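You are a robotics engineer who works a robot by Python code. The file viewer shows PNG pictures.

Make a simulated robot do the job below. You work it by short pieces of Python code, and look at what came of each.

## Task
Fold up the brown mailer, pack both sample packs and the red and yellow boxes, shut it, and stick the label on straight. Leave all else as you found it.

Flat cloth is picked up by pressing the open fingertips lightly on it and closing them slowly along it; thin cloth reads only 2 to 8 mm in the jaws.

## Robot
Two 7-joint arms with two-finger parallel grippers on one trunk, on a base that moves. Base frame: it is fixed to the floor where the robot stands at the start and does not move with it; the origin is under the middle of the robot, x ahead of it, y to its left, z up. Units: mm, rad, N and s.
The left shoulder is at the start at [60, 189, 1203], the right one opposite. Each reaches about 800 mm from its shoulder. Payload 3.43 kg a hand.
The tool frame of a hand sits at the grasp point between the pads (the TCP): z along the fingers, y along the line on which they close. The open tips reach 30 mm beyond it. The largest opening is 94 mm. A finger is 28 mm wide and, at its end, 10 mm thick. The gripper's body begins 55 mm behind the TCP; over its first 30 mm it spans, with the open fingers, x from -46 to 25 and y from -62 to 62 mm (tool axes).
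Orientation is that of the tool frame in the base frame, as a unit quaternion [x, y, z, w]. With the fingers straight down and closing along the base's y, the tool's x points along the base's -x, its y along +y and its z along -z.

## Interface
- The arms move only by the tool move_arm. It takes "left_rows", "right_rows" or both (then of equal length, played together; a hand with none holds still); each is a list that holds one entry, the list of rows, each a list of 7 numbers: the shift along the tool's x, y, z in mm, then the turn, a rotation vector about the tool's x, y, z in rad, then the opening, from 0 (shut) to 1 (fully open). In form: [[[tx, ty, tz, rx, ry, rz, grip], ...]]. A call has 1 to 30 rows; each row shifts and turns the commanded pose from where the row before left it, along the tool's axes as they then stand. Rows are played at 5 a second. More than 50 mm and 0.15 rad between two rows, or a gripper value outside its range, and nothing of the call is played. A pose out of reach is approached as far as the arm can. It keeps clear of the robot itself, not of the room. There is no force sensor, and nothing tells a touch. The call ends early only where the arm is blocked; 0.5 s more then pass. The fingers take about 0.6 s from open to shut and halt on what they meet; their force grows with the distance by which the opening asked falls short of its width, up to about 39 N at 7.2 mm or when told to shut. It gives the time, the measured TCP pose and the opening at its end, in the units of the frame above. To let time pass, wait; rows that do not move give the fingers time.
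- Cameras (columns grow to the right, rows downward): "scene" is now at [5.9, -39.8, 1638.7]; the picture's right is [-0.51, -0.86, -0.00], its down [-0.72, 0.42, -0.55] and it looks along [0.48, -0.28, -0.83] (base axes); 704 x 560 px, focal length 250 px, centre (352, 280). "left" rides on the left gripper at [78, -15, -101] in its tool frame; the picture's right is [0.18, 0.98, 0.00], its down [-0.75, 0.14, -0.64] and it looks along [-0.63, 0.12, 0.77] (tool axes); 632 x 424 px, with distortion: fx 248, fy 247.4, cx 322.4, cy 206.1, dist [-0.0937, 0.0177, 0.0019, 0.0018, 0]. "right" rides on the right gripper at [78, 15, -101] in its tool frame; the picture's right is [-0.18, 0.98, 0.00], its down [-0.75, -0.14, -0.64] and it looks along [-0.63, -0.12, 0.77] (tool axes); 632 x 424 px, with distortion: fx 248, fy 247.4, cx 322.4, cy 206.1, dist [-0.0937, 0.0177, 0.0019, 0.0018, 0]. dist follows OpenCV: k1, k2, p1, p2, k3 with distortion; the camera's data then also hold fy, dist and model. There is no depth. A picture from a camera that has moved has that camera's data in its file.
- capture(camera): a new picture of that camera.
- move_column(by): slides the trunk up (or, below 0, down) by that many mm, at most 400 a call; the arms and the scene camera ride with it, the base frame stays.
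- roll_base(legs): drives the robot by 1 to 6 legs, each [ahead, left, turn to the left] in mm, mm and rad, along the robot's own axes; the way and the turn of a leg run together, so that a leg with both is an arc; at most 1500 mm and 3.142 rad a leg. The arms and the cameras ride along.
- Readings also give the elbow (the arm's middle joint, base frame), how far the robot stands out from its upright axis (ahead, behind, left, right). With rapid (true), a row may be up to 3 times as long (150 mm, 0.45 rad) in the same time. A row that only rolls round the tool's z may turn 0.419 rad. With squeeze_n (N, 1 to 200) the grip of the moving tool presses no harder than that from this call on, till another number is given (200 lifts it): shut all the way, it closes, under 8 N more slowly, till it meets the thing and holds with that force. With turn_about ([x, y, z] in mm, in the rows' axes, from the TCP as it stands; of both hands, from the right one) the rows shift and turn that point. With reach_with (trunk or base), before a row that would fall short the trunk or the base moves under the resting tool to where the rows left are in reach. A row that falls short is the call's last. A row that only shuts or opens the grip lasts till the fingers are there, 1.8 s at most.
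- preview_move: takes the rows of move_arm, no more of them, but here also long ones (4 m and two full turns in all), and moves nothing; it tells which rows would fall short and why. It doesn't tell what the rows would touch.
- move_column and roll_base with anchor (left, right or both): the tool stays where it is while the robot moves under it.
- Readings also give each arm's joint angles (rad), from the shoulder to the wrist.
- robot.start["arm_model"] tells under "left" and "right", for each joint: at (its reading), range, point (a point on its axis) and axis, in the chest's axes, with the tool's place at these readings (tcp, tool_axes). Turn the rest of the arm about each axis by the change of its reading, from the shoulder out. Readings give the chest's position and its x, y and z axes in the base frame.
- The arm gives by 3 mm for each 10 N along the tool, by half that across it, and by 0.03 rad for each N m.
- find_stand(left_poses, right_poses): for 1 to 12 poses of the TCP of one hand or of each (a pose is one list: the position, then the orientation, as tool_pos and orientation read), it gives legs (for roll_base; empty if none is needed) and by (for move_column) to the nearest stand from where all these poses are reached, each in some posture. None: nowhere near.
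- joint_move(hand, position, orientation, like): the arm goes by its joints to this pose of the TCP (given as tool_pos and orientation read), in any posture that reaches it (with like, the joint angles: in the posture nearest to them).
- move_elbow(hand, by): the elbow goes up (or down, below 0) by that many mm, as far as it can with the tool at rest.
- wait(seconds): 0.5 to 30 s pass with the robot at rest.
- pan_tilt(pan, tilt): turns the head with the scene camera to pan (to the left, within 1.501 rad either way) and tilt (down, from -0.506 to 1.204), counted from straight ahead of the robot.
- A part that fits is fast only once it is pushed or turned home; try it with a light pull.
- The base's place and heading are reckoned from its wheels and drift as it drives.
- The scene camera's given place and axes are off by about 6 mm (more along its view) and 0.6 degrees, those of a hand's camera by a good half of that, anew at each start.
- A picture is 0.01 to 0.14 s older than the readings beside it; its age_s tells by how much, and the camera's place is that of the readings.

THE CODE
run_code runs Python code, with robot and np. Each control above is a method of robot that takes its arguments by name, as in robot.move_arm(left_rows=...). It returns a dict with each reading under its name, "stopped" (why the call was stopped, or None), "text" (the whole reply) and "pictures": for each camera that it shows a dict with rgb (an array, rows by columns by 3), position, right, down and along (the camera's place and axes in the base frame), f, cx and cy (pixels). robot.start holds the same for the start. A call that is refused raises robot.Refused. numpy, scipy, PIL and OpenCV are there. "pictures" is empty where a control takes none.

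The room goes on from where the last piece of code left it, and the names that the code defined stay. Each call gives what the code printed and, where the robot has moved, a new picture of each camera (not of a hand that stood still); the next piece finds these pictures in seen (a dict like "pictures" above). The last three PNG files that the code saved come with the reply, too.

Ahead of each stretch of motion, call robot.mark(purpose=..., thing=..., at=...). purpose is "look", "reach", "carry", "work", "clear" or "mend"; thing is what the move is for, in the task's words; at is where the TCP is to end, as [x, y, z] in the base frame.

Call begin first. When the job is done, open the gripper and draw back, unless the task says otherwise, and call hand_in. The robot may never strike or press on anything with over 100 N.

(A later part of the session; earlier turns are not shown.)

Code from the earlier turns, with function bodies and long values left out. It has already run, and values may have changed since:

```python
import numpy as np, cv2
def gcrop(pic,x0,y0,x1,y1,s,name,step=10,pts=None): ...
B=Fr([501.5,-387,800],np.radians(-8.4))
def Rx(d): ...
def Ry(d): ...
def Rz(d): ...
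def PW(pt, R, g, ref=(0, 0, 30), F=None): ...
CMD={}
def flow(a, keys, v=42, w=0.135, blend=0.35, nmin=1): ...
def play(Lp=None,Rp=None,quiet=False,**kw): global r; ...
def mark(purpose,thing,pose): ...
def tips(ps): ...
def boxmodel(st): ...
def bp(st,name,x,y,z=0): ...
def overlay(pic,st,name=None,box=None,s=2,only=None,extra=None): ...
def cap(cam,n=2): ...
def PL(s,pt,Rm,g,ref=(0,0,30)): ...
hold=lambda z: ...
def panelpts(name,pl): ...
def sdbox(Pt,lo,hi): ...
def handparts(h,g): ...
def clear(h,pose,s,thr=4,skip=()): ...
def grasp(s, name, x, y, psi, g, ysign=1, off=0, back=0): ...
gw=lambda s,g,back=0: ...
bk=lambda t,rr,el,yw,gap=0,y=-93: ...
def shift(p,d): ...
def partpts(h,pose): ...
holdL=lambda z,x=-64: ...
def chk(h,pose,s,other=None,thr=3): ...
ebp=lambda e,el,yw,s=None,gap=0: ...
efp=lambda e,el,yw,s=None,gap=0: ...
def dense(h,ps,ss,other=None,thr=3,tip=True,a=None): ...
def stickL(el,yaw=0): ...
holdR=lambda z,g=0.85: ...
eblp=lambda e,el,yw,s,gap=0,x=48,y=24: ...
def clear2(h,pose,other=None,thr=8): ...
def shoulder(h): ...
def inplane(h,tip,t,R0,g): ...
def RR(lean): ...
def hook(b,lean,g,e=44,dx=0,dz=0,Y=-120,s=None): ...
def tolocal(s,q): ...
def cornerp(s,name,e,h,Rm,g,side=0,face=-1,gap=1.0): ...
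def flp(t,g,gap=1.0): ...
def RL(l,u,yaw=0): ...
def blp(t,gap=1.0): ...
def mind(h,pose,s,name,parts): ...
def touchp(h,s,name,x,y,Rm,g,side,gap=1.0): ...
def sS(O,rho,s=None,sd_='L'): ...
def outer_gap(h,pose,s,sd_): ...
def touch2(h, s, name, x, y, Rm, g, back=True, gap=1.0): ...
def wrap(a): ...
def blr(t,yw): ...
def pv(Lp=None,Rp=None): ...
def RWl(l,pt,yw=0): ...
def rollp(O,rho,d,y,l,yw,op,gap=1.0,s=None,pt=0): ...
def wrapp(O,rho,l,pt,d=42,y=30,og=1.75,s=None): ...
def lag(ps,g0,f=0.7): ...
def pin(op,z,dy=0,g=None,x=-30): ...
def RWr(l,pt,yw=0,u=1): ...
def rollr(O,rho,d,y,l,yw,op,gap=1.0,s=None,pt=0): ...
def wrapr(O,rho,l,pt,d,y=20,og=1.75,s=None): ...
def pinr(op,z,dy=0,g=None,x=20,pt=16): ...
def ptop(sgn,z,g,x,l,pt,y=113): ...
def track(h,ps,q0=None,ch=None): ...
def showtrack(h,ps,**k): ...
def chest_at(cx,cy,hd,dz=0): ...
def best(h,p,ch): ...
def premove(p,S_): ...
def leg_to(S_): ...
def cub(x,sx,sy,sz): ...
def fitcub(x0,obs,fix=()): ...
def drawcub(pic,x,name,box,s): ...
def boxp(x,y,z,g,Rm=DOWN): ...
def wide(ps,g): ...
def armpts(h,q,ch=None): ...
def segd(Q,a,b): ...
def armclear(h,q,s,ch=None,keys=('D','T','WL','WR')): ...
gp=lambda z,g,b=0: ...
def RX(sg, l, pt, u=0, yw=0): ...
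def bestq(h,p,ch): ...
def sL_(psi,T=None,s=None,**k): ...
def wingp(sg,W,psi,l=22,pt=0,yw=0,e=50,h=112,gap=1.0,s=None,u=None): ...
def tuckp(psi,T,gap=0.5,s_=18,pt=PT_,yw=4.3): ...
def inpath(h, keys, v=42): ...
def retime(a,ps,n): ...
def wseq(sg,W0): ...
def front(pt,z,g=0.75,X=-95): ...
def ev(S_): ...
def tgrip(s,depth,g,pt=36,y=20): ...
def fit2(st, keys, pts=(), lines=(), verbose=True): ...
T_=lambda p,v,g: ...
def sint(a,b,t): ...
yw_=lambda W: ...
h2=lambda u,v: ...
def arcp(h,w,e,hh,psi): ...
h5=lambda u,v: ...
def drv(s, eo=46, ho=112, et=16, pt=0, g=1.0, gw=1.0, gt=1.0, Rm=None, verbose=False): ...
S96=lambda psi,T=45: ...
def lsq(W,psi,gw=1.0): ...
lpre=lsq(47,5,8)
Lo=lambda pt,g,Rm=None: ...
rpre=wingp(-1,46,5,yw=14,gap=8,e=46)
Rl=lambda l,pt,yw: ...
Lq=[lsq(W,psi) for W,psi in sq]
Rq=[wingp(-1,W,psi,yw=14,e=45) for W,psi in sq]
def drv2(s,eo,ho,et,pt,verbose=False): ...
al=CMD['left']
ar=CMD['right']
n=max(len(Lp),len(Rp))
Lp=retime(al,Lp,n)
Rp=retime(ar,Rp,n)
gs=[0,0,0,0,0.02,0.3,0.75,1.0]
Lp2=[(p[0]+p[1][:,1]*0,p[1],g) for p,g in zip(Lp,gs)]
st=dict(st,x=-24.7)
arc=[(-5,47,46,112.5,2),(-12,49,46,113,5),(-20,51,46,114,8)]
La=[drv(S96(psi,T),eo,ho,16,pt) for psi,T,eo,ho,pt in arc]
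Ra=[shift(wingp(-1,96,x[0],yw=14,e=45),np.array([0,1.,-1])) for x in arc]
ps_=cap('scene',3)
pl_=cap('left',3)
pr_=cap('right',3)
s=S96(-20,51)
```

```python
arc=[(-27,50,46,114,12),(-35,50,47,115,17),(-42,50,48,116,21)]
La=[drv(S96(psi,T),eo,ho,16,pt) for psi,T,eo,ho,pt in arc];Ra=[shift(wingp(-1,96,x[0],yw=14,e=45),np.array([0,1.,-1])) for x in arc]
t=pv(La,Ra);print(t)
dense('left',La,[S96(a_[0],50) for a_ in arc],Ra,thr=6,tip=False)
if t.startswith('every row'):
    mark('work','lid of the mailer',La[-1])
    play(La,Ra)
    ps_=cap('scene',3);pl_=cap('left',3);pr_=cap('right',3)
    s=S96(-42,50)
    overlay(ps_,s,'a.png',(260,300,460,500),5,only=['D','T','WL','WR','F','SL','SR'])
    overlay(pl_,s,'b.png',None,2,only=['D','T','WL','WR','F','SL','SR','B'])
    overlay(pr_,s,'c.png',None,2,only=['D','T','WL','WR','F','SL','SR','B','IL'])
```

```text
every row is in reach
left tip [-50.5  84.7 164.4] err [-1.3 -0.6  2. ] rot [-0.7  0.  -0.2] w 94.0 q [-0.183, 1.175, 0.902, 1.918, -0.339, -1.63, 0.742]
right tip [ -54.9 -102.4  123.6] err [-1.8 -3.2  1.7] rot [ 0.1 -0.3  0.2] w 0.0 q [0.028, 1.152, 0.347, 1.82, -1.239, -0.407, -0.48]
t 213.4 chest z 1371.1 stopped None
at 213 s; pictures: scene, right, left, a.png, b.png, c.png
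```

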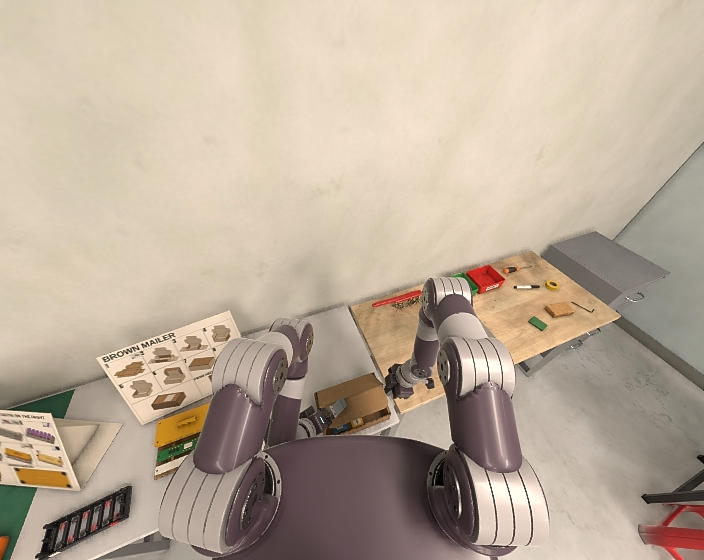

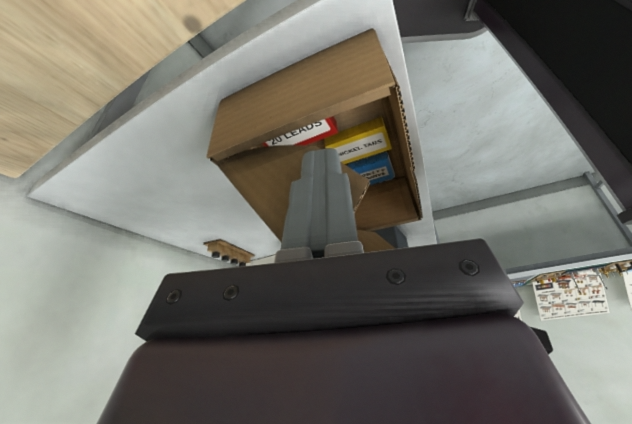

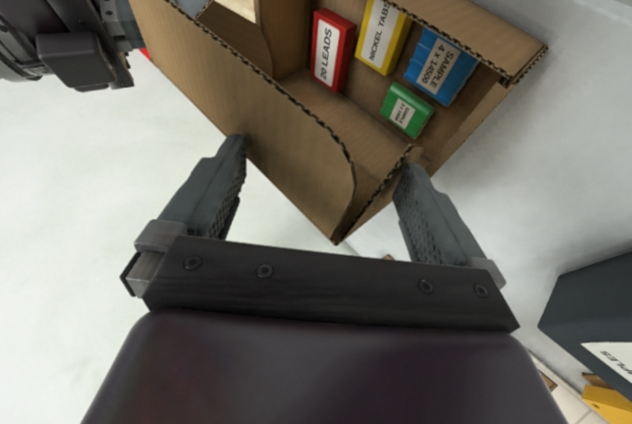

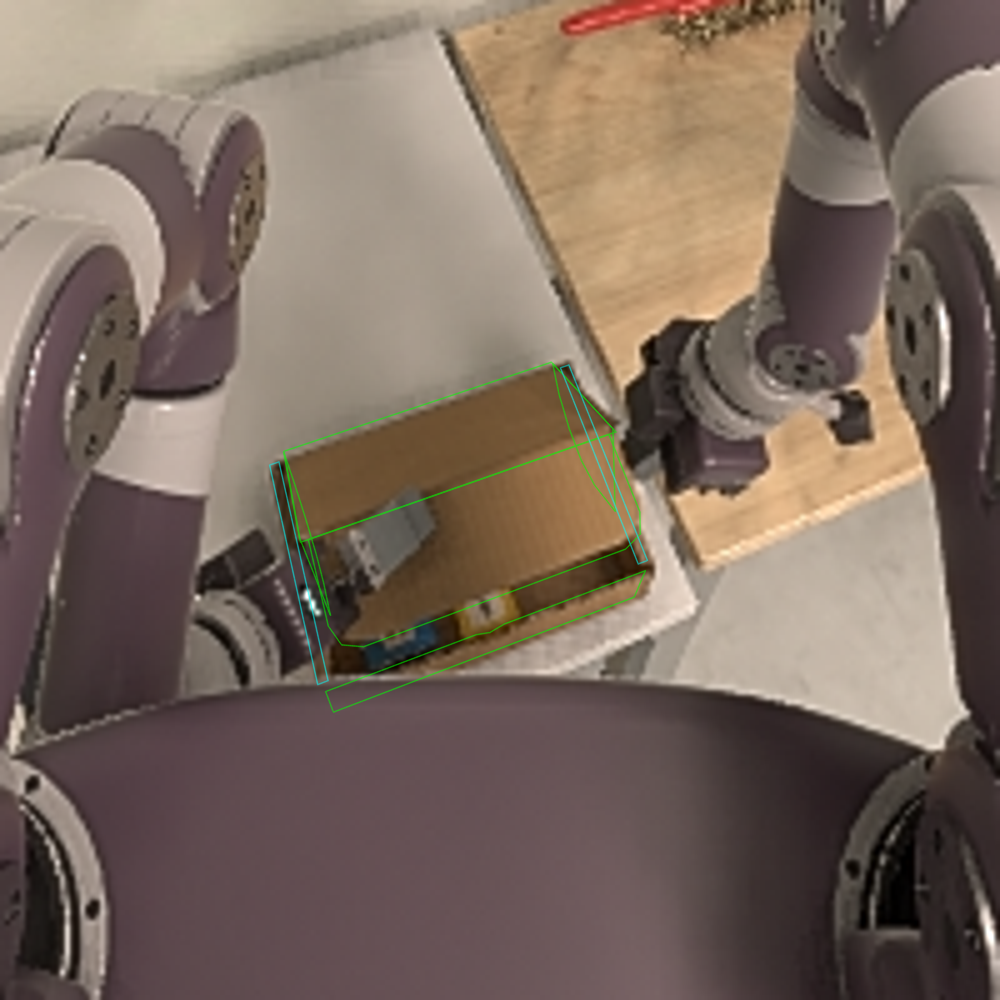

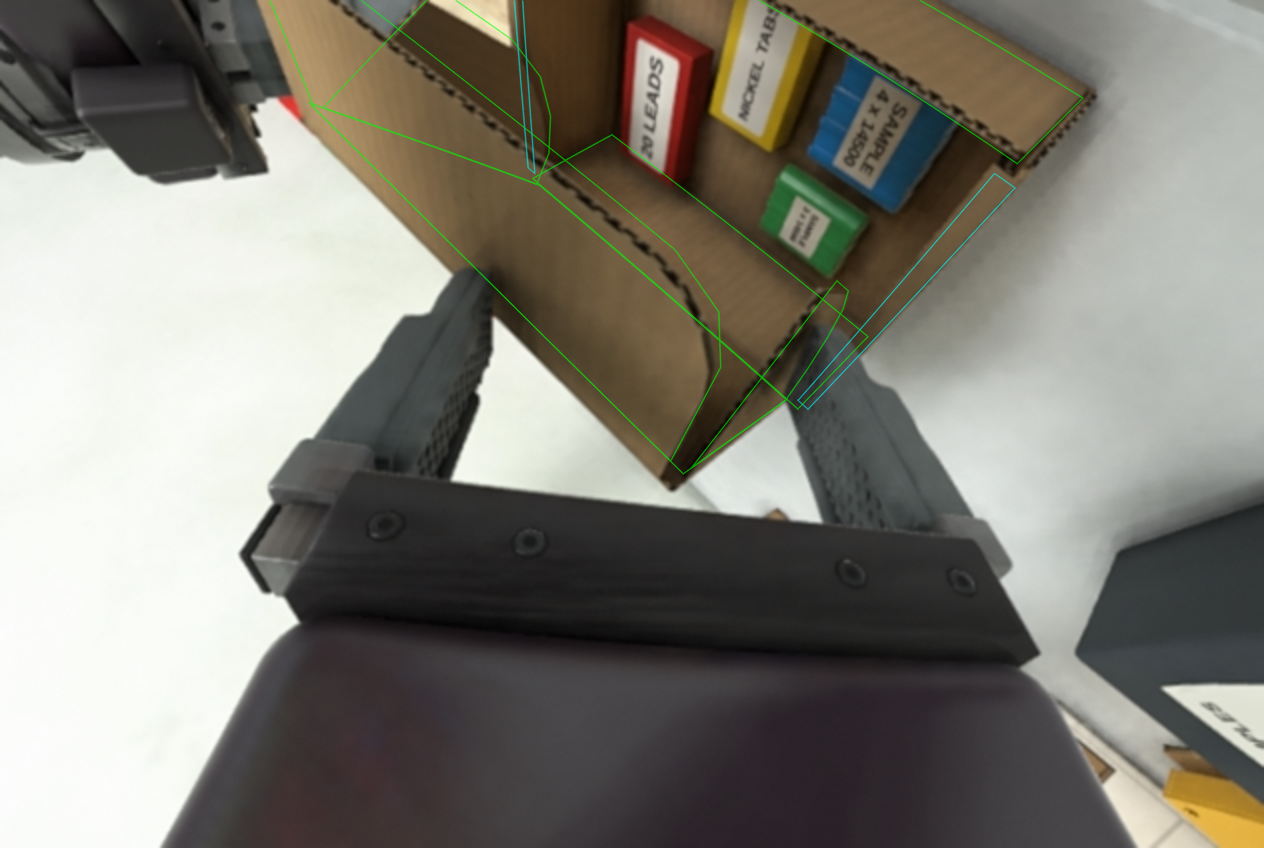

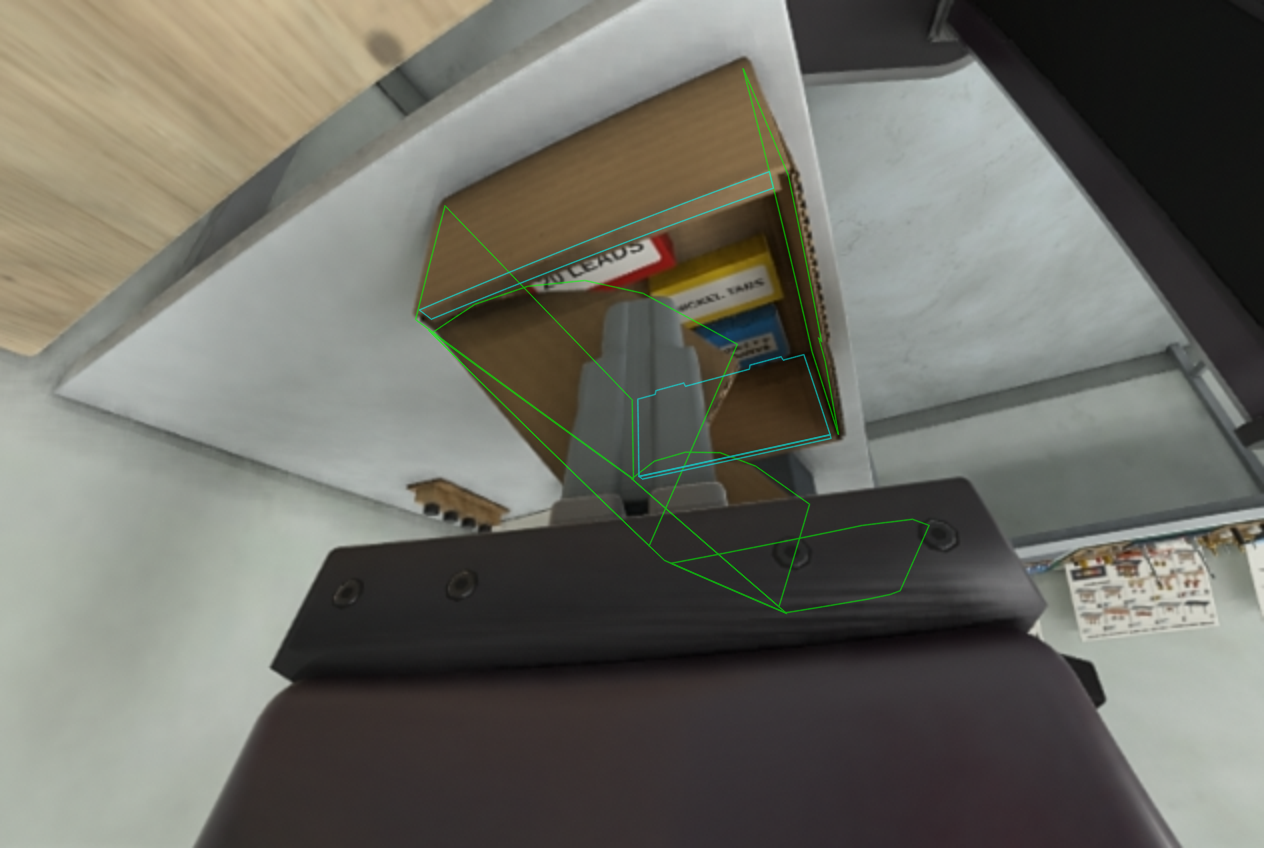

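```python
pts=[(pl_,'D',(152,106,0),h2(671,486)),(pl_,'WL',(64,-123,0),h2(821,291)),(pl_,'F',(72,-114,0),h2(1013,170)),(pl_,'F',(0,-114,-1.5),h2(1090,92)),
(pr_,'OR',(0,77,-1.5),h2(442,201)),(pr_,'OR',(0,-77,-1.5),h2(747,58)),(pr_,'B',(72,-114,0),h2(417,317)),(pr_,'F',(72,114,0),h2(793,171)),(pr_,'F',(72,-114,0),h2(842,437)),(pr_,'WR',(64,123,0),h2(739,356))]
lines=[(pl_,'T',(0,-101,-1.5),(0,101,-1.5),[h2(320,140),h2(600,420)]),(pl_,'T',(67,-84,0),(67,84,0),[h2(340,0),h2(620,225)]),(pr_,'D',(0,-106,-1.5),(152,-106,-1.5),[h2(558,478)]),(pl_,'F',(72,-114,0),(72,-10,0),[h2(800,10)])]
s1=fit2(S96(-40,50),['x','y','yaw','D','WL','WR','T','F'],pts,lines)
overlay(pl_,s1,'b.png',None,2,only=['D','T','WL','WR','F','SL','SR','B'])
overlay(pr_,s1,'c.png',(150,0,480,280),3.5,only=['D','T','WL','WR','F','SL','SR','B','IL'])
gcrop(pr_,190,110,330,250,7,'a.png',10)
```

```text
{'x': -26.1, 'y': 14.8, 'yaw': -1.9, 'D': 42.2, 'WL': 97.3, 'WR': 94.9, 'T': 55.2, 'F': 88.2} res [ 0.1  0.9  0.1 -0.2  3.4 -3.2 -0.3  0.4 -1.4 -2.6 -0.5 -1.9  0.6  0.1  0.3  1.7 -1.7 -1.4 -0.1  0.   1.5 -1.   0.9 -0.7  0.3  4.5]
at 213 s; pictures: b.png, c.png, a.png
```

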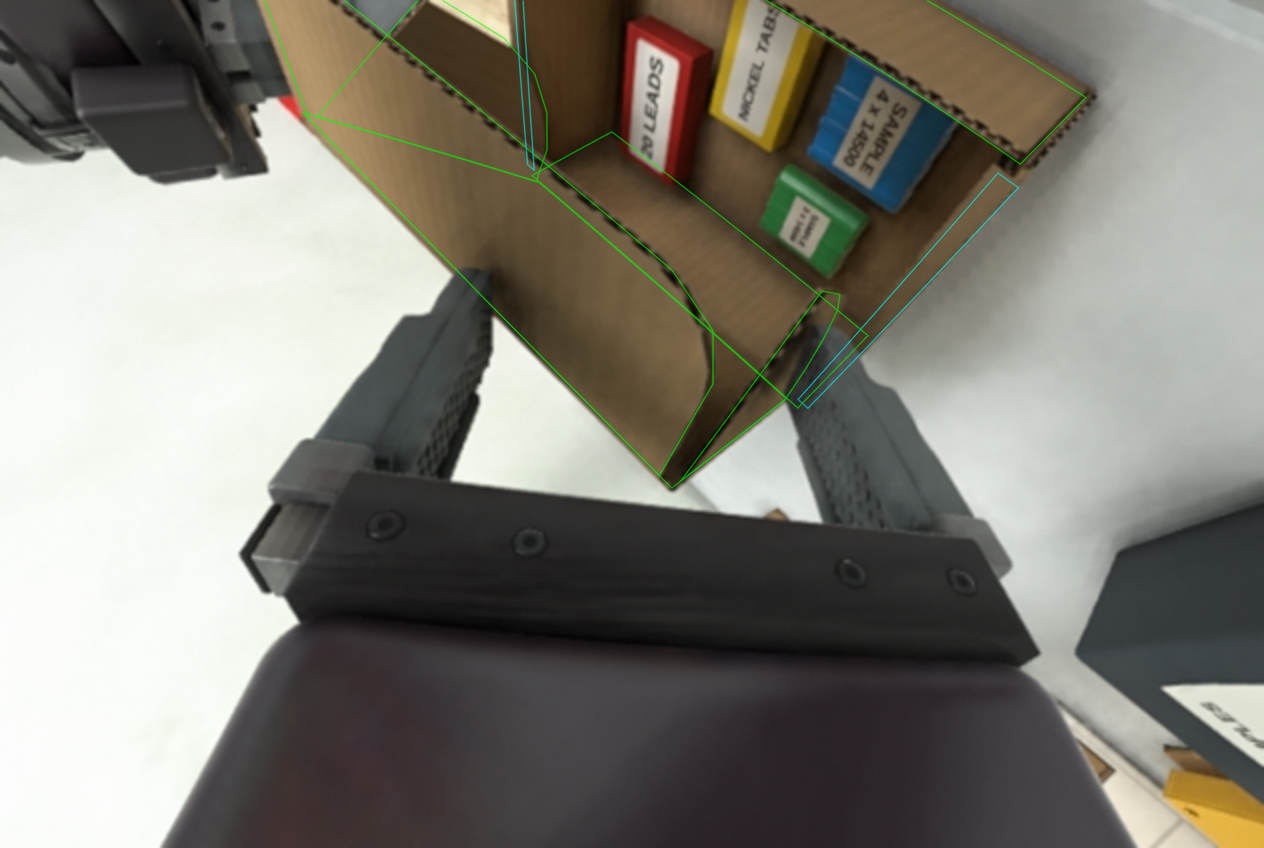

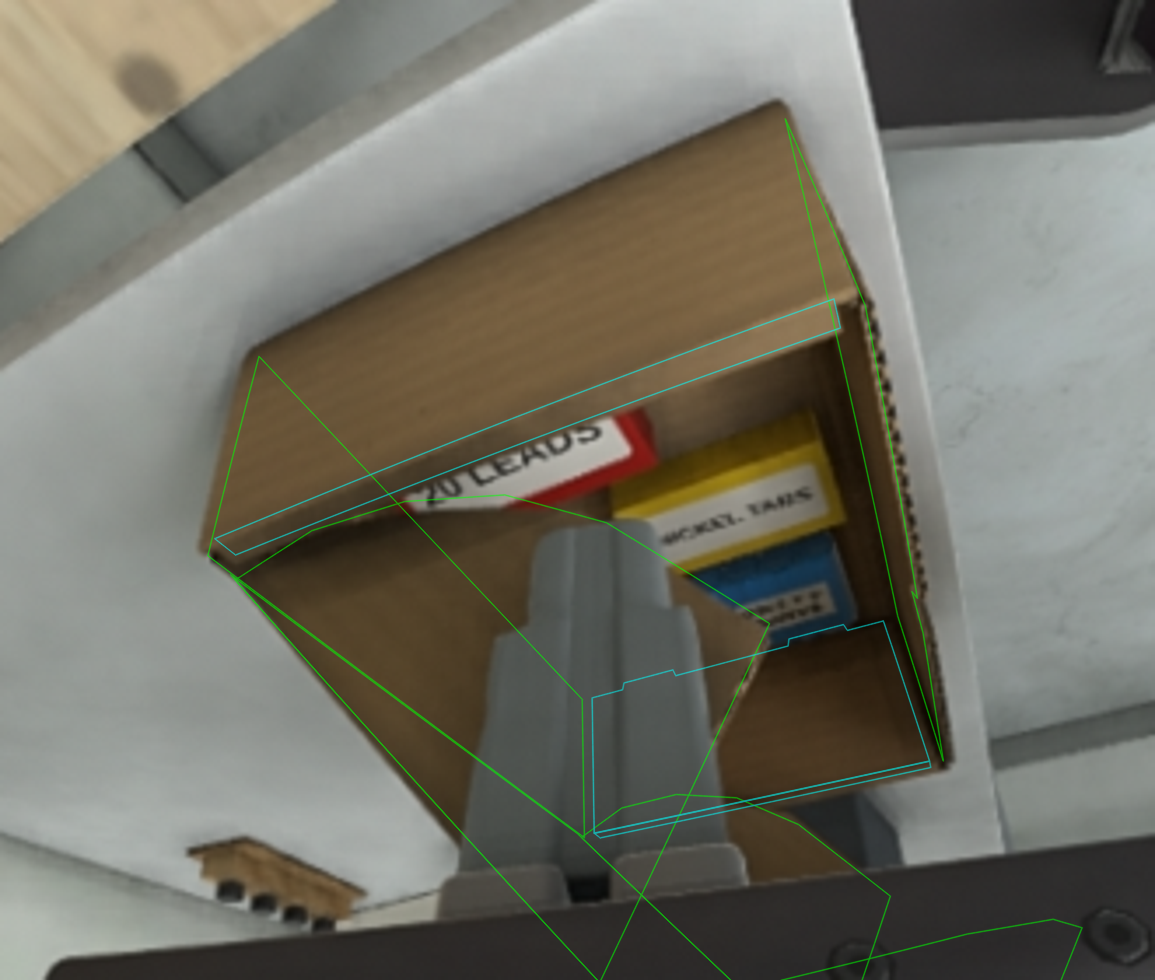

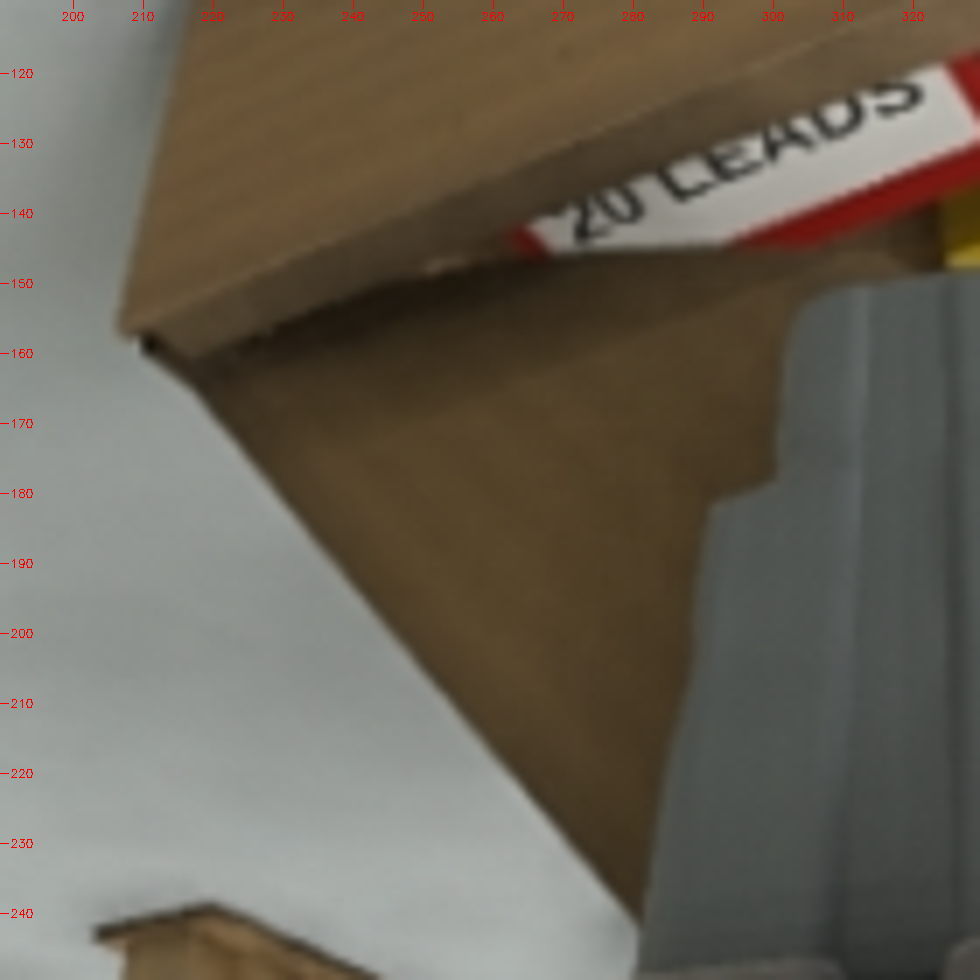

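```python
st=dict(s1,x=-26,y=14.5,WL=88,WR=88,F=88)
Sphi=lambda phi,T,**k:sL_(phi-90,T,**k)
def tpush(s,e=36,y=-20,pt=22,l=20,gap=1.0):
    Rm=RX(-1,l,pt);M=boxmodel(s)['T'][0];n=-M[:3,2]
    p0=PW(bp(s,'T',e,y,0),Rz(s['yaw'])@Rm,0,(0,-8.5,30));t=40.
    for _ in range(40):
        d=mind('right',shift(p0,n*t),s,'T',['tip+','tip-','fin+','fin-'])-gap
        if d<0.05: break
        t-=max(0.05,d*0.9)
    return shift(p0,n*t)
al=CMD['left'];ar=CMD['right']
# one more step down with both fingers on the wings
def about(p,c,Rb):  # turn the pose about the bench point c by the bench rotation Rb
    Rw=B.R@Rb@B.R.T;cw=B.w(c);return (cw+Rw@(p[0]-cw),Rw@p[1],p[2])
def lidmove(p,name,q,ph0,ph1,T=55): return shift(p,bp(Sphi(ph1,T),name,*q)-bp(Sphi(ph0,T),name,*q))
l1=lidmove(al,'T',(18,31,0),50.3,44.5);r1=lidmove(ar,'WR',(45,114,0),50.3,44.5)
ci=B.b(l1[0]+l1[1]@[11,-47,30]);Rloc=lambda Rm:Rz(st['yaw'])@Rm@Rz(-st['yaw'])
l2=about(l1,ci,Rloc(Rx(7)));l3=about(l1,ci,Rloc(Rx(14)))
r2=shift(r1,np.array([0,-14,3.]))
land=tpush(Sphi(43,66))
Rp=[r1,r2]+flow(r2,[PL(st,(-45,-140,178),RX(-1,22,10,0,8),0),PL(st,(-68,-85,205),RX(-1,21,18,0,2),0),shift(tpush(Sphi(45,55)),np.array([0,0,16.])),tpush(Sphi(44.5,55))],v=36)+[land]
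Lp=[l1,l2,l3];s=Sphi(44.5,55)
print('L');dense('left',Lp,s,Rp[:3],thr=6)
print('R');dense('right',Rp[:-1],Sphi(46,53),l3,thr=8)
print(pv(Lp,Rp));showtrack('right',Rp);print(clear2('right',Rp[-1],l3,30))
def brace(s,gap=0,y=-10,g=0.45,l=18,pt=-9):
    Rm=RX(1,l,pt,1);return PW(bp(s,'B',58,y,-(1.5+1.5+gap)),Rz(s['yaw'])@Rm,g,(11,0,30))
bz=brace(st,5);print(clear('left',bz,Sphi(46,66),30),bestq('left',bz,None))
Lb=flow(l3,[shift(l3,np.array([14,4,14.])),PL(st,(60,78,150),RX(1,22,2,1),0.8),PL(st,(108,30,100),RX(1,19,-8,1),0.5),shift(bz,np.array([6,0,6.])),bz],v=38)
print('Lb');dense('left',Lb,Sphi(47,68),land,thr=8,a=l3)
print(pv([l1,l2]+[l3]*(len(Rp)-2)+Lb,Rp));showtrack('left',Lb)
```

```text
L
 row 0 {'WL/tip+': -4.0, 'D/tip-': 2.0, 'T/tip-': -1.0}
 row 1 {'D/tip-': 2.0, 'WL/tip+': -3.0, 'T/tip-': -1.0}
 row 2 {'D/tip-': 3.0, 'WL/tip+': 3.0, 'T/tip-': -1.0}
R
 row 0 {'WR/tip+': -5.0, 'WR/tip-': -2.0, 'WR/fin+': 1.0, 'WR/fin-': 4.0}
 row 1 {'WR/tip+': -2.0, 'WR/tip-': -0.0, 'WR/fin+': 4.0, 'WR/fin-': 8.0}
 row 8 {'T/tip+': -3.0, 'T/tip-': -2.0}
left hand would fall short: row 2, 3 (row 2: the arm would meet the robot's body; short by 3.0 mm and 0.052 rad; no clear posture reaches the last pose from here; it does with the base -71.0 mm ahead and 71.0 to the left; it does with the tool turned by [-0.244, 0.0, -0.105] rad about the base axes; with reach_with the robot looks for a place from which the rows are in reach)
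[-59. -99. 111.] 0.00 [ 0.03  1.19  0.35  1.8  -1.2  -0.41 -0.52]
[ -59. -113.  114.] 0.00 [ 0.07  1.18  0.34  1.8  -1.28 -0.4  -0.48]
[ -66. -118.  143.] 0.00 [ 0.11  0.99  0.53  1.82 -1.14 -0.43 -0.69]
[ -75. -119.  171.] 0.00 [ 0.14  0.83  0.66  1.87 -1.04 -0.48 -0.86]
[ -84. -102.  189.] 0.00 [ 0.11  0.68  0.82  1.9  -0.9  -0.56 -1.01]
[-93. -75. 200.] 0.00 [ 0.03  0.54  0.99  1.91 -0.77 -0.64 -1.11]
[-98. -46. 202.] 0.00 [-0.11  0.52  1.05  1.93 -0.61 -0.75 -1.16]
[-99. -17. 198.] 0.00 [-0.28  0.52  1.1   1.92 -0.46 -0.84 -1.14]
[-100.   -2.  180.] 0.00 [-0.38  0.6   1.11  1.86 -0.38 -0.9  -1.13]
[-101.   -2.  166.] 0.00 [-0.38  0.67  1.11  1.82 -0.38 -0.92 -1.14]
['HAND tip-/tip- 38']
['B/tip+ 7', 'B/tip- 6', 'B/fin+ 8', 'B/fin- 20', 'D/tip+ 9', 'D/tip- 7', 'D/fin+ 8', 'D/fin- 18']  A 0.58(j4 1.2 j5 1.2 j6 0.38 j7 -0.6) B 0.52(j4 1.4 j5 -1.9 j6 -0.37 j7 2.4)
Lb
 row 0 {'D/tip-': -1.0, 'WL/tip+': 8.0, 'T/tip-': -1.0}
 row 1 {'D/tip-': 3.0, 'T/tip-': 5.0}
 row 7 {'B/tip-': 6.0, 'D/tip-': 7.0, 'B/tip+': 7.0, 'B/fin+': 8.0, 'D/fin+': 8.0}
left hand would fall short: row 2, 3 (row 2: the arm would meet the robot's body; short by 3.0 mm and 0.052 rad; another posture of the arm reaches the last pose; with reach_with the robot looks for a place from which the rows are in reach)
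[-35.  94. 170.] 0.97 [-0.33  1.04  0.72  2.12 -0.11 -1.32  0.76]
[ -9.  93. 163.] 0.91 [-0.16  1.04  0.55  2.13 -0.28 -1.04  0.72]
[ 16.  91. 156.] 0.85 [-0.07  1.06  0.4   2.08 -0.48 -0.75  0.81]
[ 40.  84. 144.] 0.77 [-0.04  1.15  0.22  2.01 -0.74 -0.53  1.06]
[ 59.  66. 125.] 0.65 [-0.06  1.25  0.13  1.86 -1.1  -0.4   1.45]
[ 76.  45. 104.] 0.54 [-0.09  1.32  0.14  1.64 -1.61 -0.36  2.01]
[80. 20. 81.] 0.47 [-0.15  1.42  0.12  1.48 -1.86 -0.37  2.32]
[71.  1. 57.] 0.45 [-0.21  1.52  0.07  1.41 -1.89 -0.37  2.42]
at 213 s; pictures: scene
```

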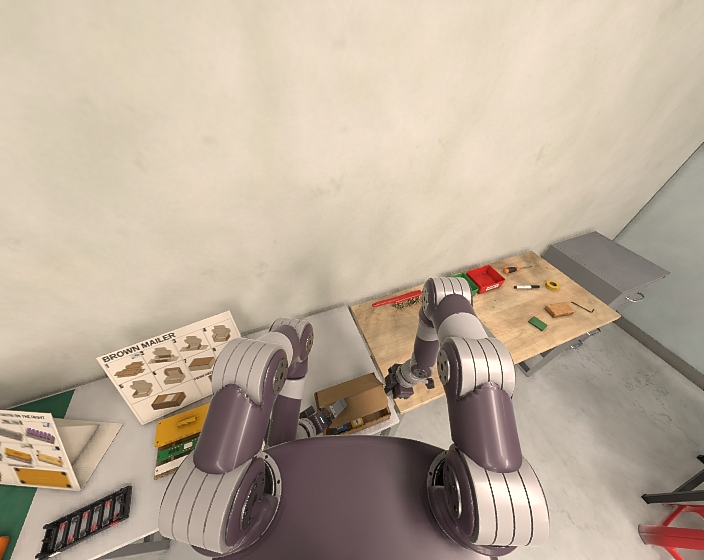

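```python
l1=about(lidmove(al,'T',(18,31,0),50.3,44.5),ci,Rloc(Ry(2)))
l2=about(l1,ci,Rloc(Rx(7)@Ry(5)));l3=about(l1,ci,Rloc(Rx(12)@Ry(9)))
Lp=[l1,l2,l3]
print(clear('left',l3,Sphi(44.5,55),8))
Lb=flow(l3,[shift(l3,np.array([14,4,14.])),PL(st,(60,78,150),RX(1,22,2,1),0.8),PL(st,(108,30,100),RX(1,19,-8,1),0.5),shift(bz,np.array([6,0,6.])),bz],v=38)
dense('left',Lb,Sphi(47,68),land,thr=8,a=l3)
print(pv([l1,l2]+[l3]*(len(Rp)-2)+Lb,Rp))
```

```text
['D/tip- -1', 'WL/tip+ 8', 'T/tip- -1']
 row 0 {'D/tip-': -3.0, 'WL/tip+': 7.0, 'T/tip-': -3.0}
 row 1 {'D/tip-': 3.0, 'T/tip-': 6.0}
 row 2 {'WL/tip+': 7.0, 'D/tip+': 7.0}
 row 7 {'B/tip-': 6.0, 'D/tip-': 7.0, 'B/tip+': 7.0, 'B/fin+': 8.0, 'D/fin+': 8.0}
left hand would fall short: row 2, 3 (row 2: the arm would meet the robot's body; short by 2.0 mm and 0.052 rad; another posture of the arm reaches the last pose; with reach_with the robot looks for a place from which the rows are in reach)
at 213 s; pictures: scene
```

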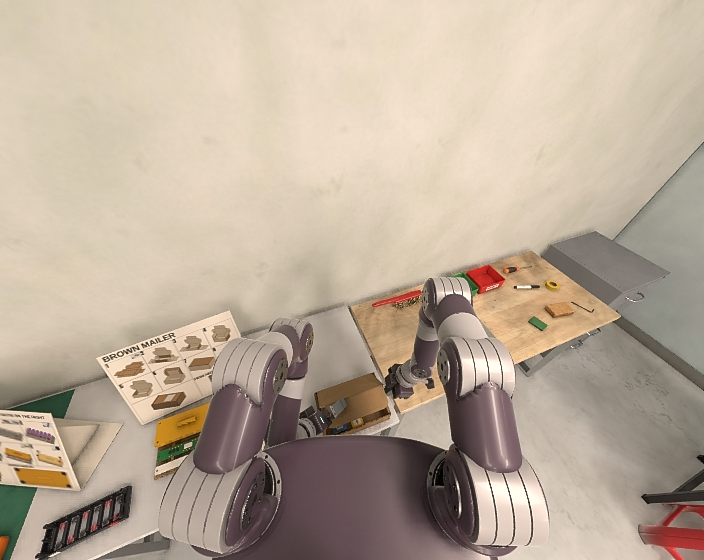

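```python
l2=shift(about(l1,ci,Rloc(Ry(3))),np.array([0,6,0.]));l3=shift(about(l1,ci,Rloc(Ry(6))),np.array([0,11,0.]))
Lp=[l1,l2,l3]
print(clear('left',l3,Sphi(44.5,55),8))
Lb=flow(l3,[shift(about(l3,ci,Rloc(Ry(5))),np.array([12,8,14.])),PL(st,(60,92,150),RX(1,28,2,1),0.9),PL(st,(112,40,105),RX(1,21,-8,1),0.5),shift(bz,np.array([8,0,6.])),bz],v=38)
dense('left',Lb,Sphi(47,68),land,thr=8,a=l3)
print(pv([l1,l2]+[l3]*(len(Rp)-2)+Lb,Rp));showtrack('left',Lb)
```

```text
['D/tip- -0', 'WL/tip+ 5', 'T/tip- -1']
 row 0 {'D/tip-': -3.0, 'WL/tip+': 7.0, 'T/tip-': -3.0}
 row 1 {'D/tip-': 3.0, 'T/tip-': 4.0}
 row 7 {'B/tip+': 7.0, 'B/tip-': 6.0, 'B/fin+': 8.0, 'D/tip-': 7.0, 'D/fin+': 8.0}
every row is in reach
[-42. 104. 159.] 0.99 [ 0.09  1.13  0.71  2.05 -0.58 -1.23  0.73]
[-10. 105. 156.] 0.95 [ 0.11  1.11  0.53  2.07 -0.66 -0.97  0.8 ]
[ 24. 103. 151.] 0.91 [ 0.11  1.08  0.43  1.99 -0.79 -0.72  0.95]
[ 50.  91. 139.] 0.80 [ 0.06  1.14  0.32  1.88 -0.99 -0.54  1.21]
[ 70.  69. 121.] 0.64 [-0.    1.25  0.19  1.76 -1.31 -0.43  1.61]
[ 84.  46. 101.] 0.51 [-0.06  1.36  0.1   1.62 -1.69 -0.39  2.06]
[82. 20. 79.] 0.47 [-0.14  1.46  0.05  1.51 -1.85 -0.38  2.31]
[71.  1. 57.] 0.45 [-0.21  1.52  0.07  1.41 -1.89 -0.37  2.42]
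at 213 s; pictures: scene
```

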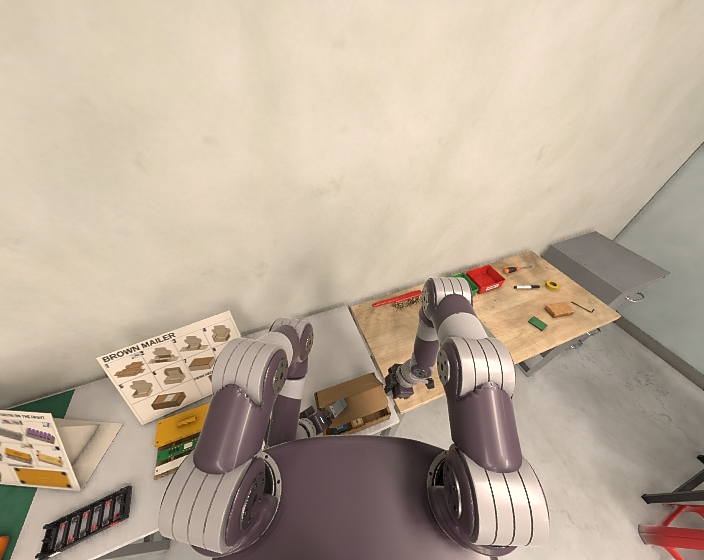

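```python
mark('reach','tuck flap of the mailer',Rp[-1])
play(Lp,Rp)
ps_=cap('scene',3);pl_=cap('left',3);pr_=cap('right',3)
s=Sphi(43,66)
overlay(ps_,s,'a.png',(260,300,460,500),5,only=['D','T','WL','WR','F','SL','SR'])
overlay(pl_,s,'b.png',None,2,only=['D','T','WL','WR','F','SL','SR','B'])
overlay(pr_,s,'c.png',None,2,only=['D','T','WL','WR','F','SL','SR','B','IL'])
```

```text
left tip [-66.   96.2 149.5] err [-1.9 -0.6  0.7] rot [-0.4 -0.1 -0.2] w 93.9 q [-0.047, 1.218, 0.855, 1.923, -0.469, -1.487, 0.726]
right tip [-101.9   -2.4  169. ] err [-0.6 -0.4  2.9] rot [-0.2 -0.4 -0.1] w 0.0 q [-0.386, 0.88, 0.848, 1.988, -0.337, -1.035, -1.192]
t 215.9 chest z 1376.7 stopped None
at 216 s; pictures: scene, right, left, a.png, b.png, c.png
```

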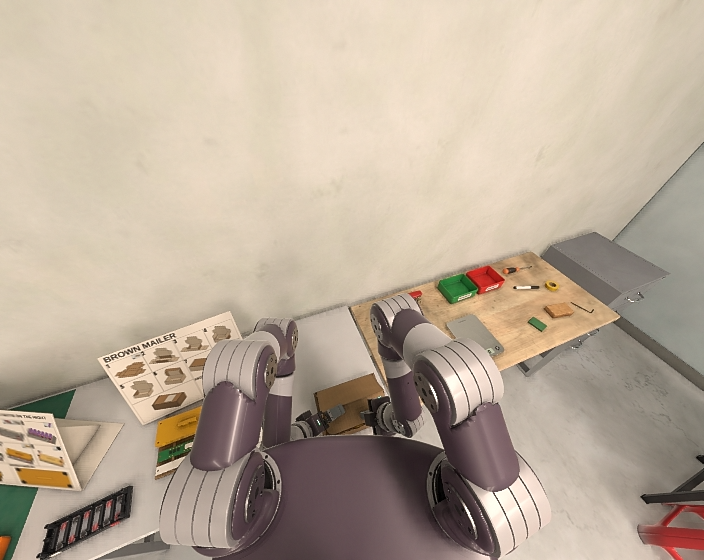

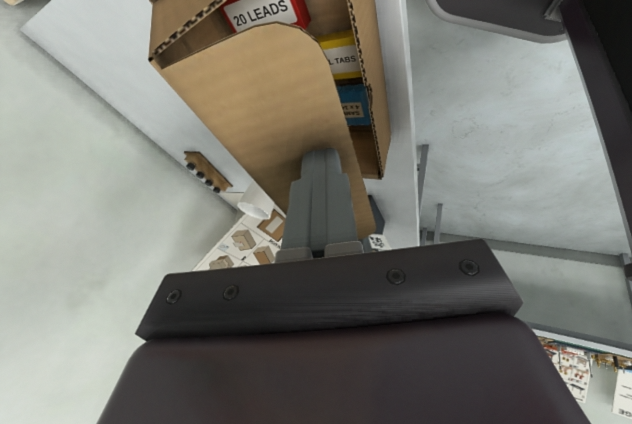

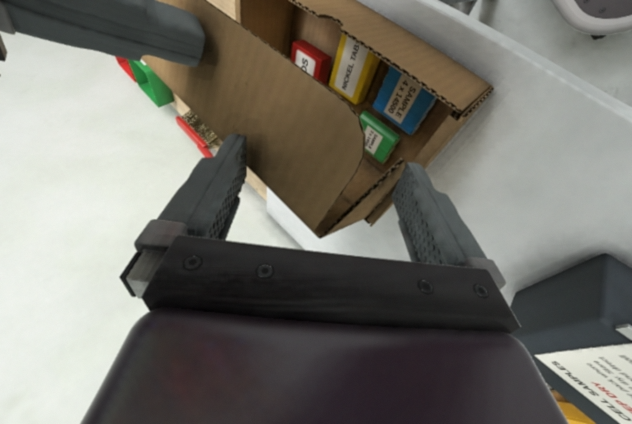

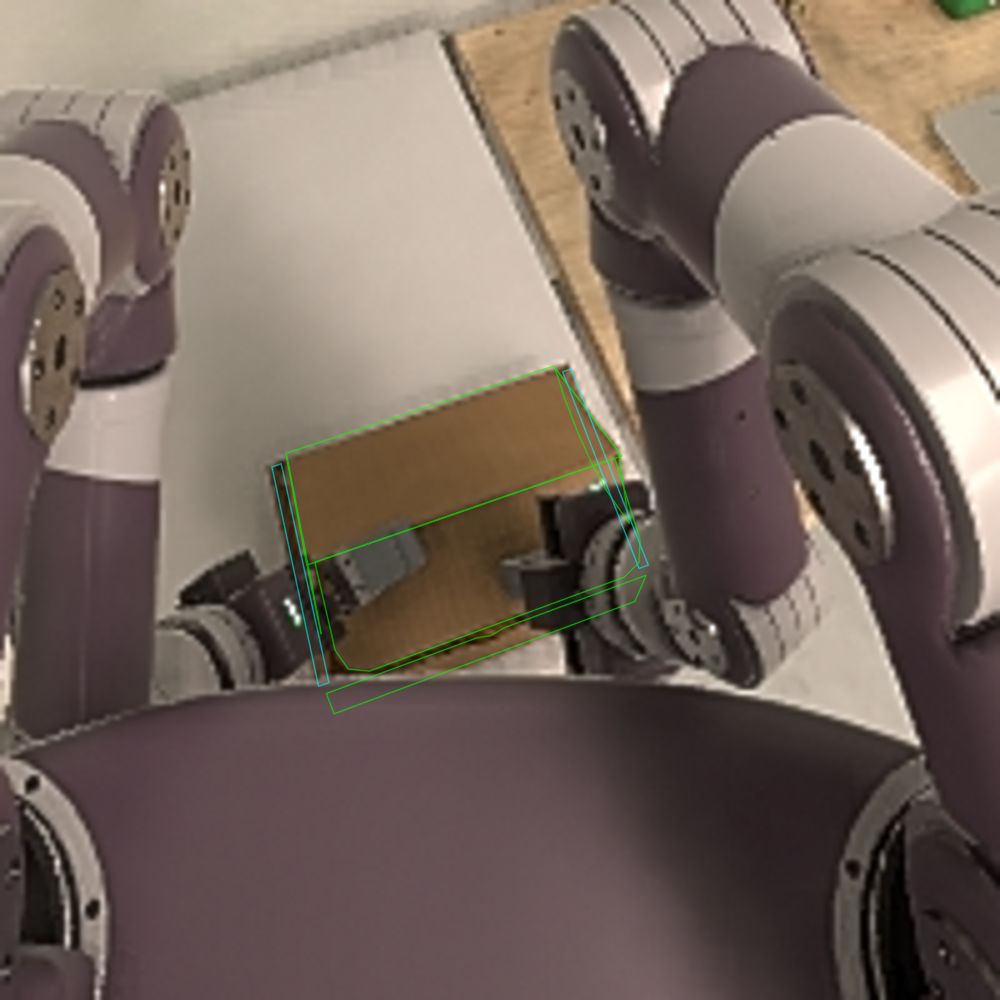

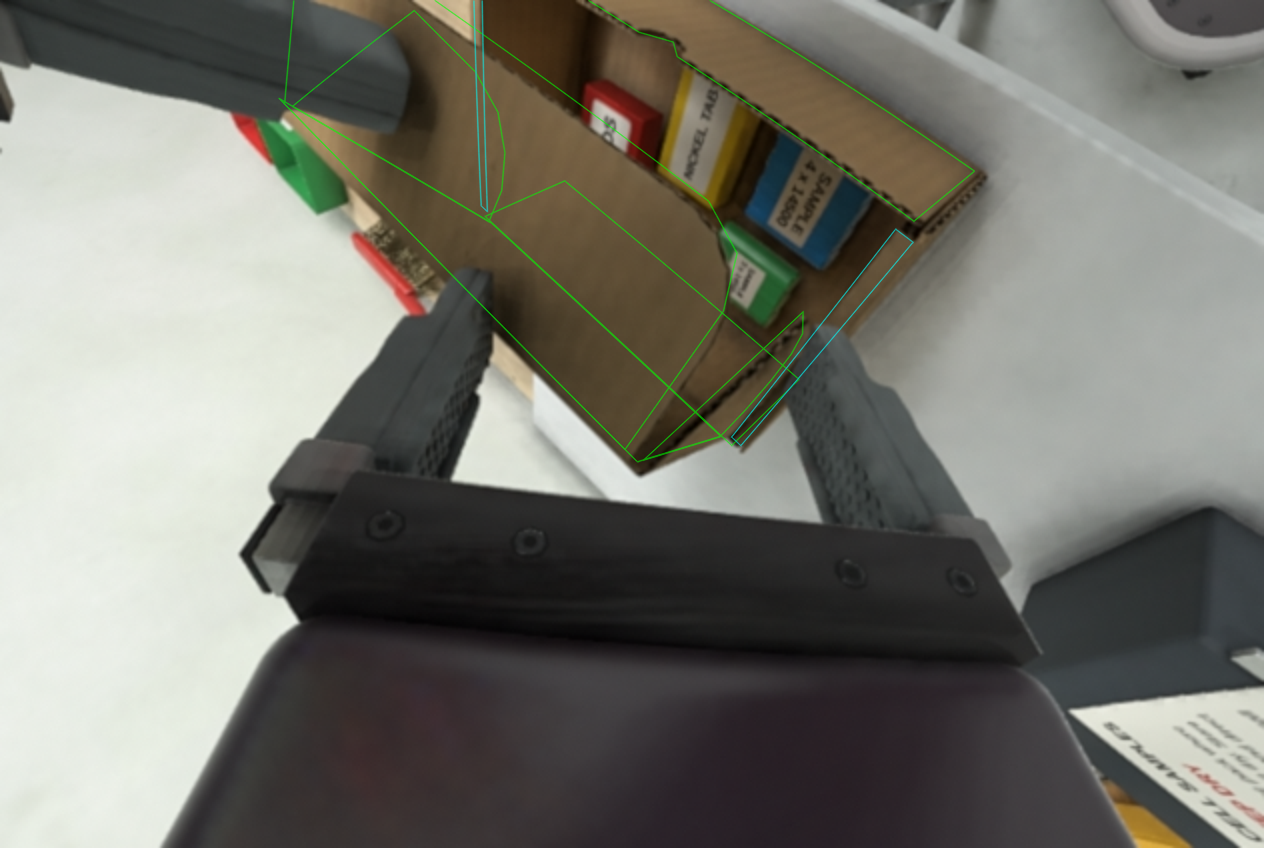

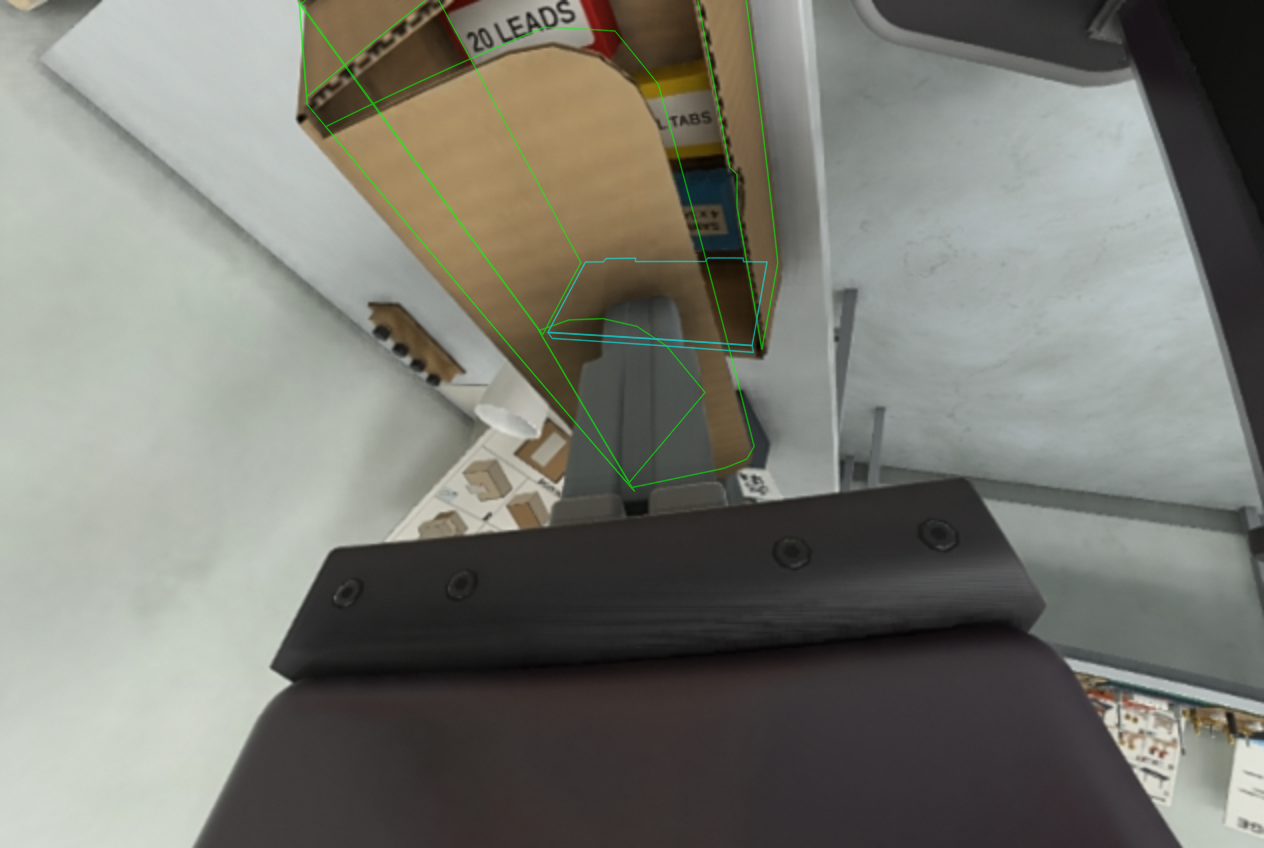

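```python
pts=[(pl_,'D',(152,106,0),h2(641,471)),(pl_,'WL',(64,-123,0),h2(803,320)),(pl_,'F',(72,-114,0),h2(918,228)),(pl_,'F',(0,-114,-1.5),h2(983,173)),(pl_,'OL',(72,-77,0),h2(742,449)),(pl_,'F',(63,0,0),h2(676,40)),
(pr_,'D',(152,-106,0),h2(302,118)),(pr_,'F',(72,-114,0),h2(763,355)),(pr_,'F',(63,0,0),h2(740,176))]
lines=[(pr_,'T',(0,-101,-1.5),(0,101,-1.5),[h2(520,385)]),(pr_,'T',(67,-84,0),(67,84,0),[h2(660,130),h2(740,405)]),(pl_,'T',(67,-84,0),(67,84,0),[h2(520,75),h2(660,175)]),(pr_,'F',(72,114,0),(72,10,0),[h2(703,0)])]
s1=fit2(Sphi(44,65),['x','y','yaw','D','WL','T','F'],pts,lines)
st=dict(s1,WL=87,WR=87)
al=CMD['left'];ar=CMD['right']
bz=brace(st,4)
ci=B.b(al[0]+al[1]@[11,-47,30])
up=shift(about(al,ci,Rloc(Ry(4))),np.array([2,6,15.]))
Lb=[up]+flow(up,[PL(st,(58,94,158),RX(1,29,2,1),0.95),PL(st,(114,42,108),RX(1,21,-8,1),0.5),shift(bz,np.array([10,0,6.])),bz],v=38)
dense('left',Lb,Sphi(46,70),ar,thr=8)
sB=dict(st,x=st['x']+5.5)
pth=[(42,78,-3),(39,90,-1),(35,100,0),(32,108,0)]
Rq=[tpush(Sphi(ph,T,s=dict(sB,x=sB['x']+dx))) for ph,T,dx in pth]
Rd=[tpush(Sphi(ph,T,s=sB)) for ph,T in((28,108),(24,107.5),(20,105))]
print(tips([ar]+Rq+Rd));print(clear('right',Rd[-1],Sphi(20,105,s=sB),12),clear2('right',Rq[-1],bz,30))
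print(pv(Lb,[ar]*(len(Lb)-1)+Rq+Rd));showtrack('right',Rq+Rd)
```

```text
{'x': -26.1, 'y': 16.4, 'yaw': -2.0, 'D': 48.5, 'WL': 88.0, 'T': 68.1, 'F': 87.5} res [-2.8  1.1 -0.2  0.2  0.9 -2.3 -1.1 -1.2 -0.9  0.5  0.6  1.   1.2  1.  -0.2 -2.2 -0.5  1.   3.9  0.1 -1.4  1.1 -1.1 -1.3]
 row 0 {'D/tip-': 1.0, 'WL/tip+': 4.0, 'T/tip-': 1.0}
 row 1 {'D/tip-': 4.0, 'T/tip-': 4.0}
 row 8 {'B/tip-': 5.0, 'D/tip-': 6.0, 'B/tip+': 6.0, 'B/fin+': 7.0, 'D/fin+': 7.0}
[[-101.5   -1.9  166.1]
 [ -97.9    0.1  156.2]
 [ -95.4    0.1  142. ]
 [ -93.5    0.   127.5]
 [ -91.2   -0.1  117.6]
 [ -93.9    0.   107.5]
 [ -96.2    0.1   97.4]
 [ -99.1    0.2   87.4]]
['F/tip+ 8', 'F/tip- 9', 'T/tip+ 10', 'T/tip- 1', 'T/fin- 11'] []
every row is in reach
[-98.   0. 156.] 0.00 [-0.39  0.92  0.85  1.93 -0.35 -1.01 -1.18]
[-95.   0. 142.] 0.00 [-0.39  0.94  0.89  1.85 -0.35 -1.   -1.17]
[-94.   0. 128.] 0.00 [-0.39  1.    0.88  1.8  -0.35 -1.   -1.17]
[-91.  -0. 118.] 0.00 [-0.39  1.05  0.85  1.78 -0.35 -1.   -1.17]
[-94.   0. 108.] 0.00 [-0.39  1.07  0.88  1.73 -0.35 -1.   -1.17]
[-96.   0.  97.] 0.00 [-0.39  1.14  0.83  1.73 -0.35 -1.01 -1.18]
[-99.   0.  87.] 0.00 [-0.39  1.17  0.85  1.68 -0.35 -1.01 -1.18]
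at 216 s; pictures: scene
```

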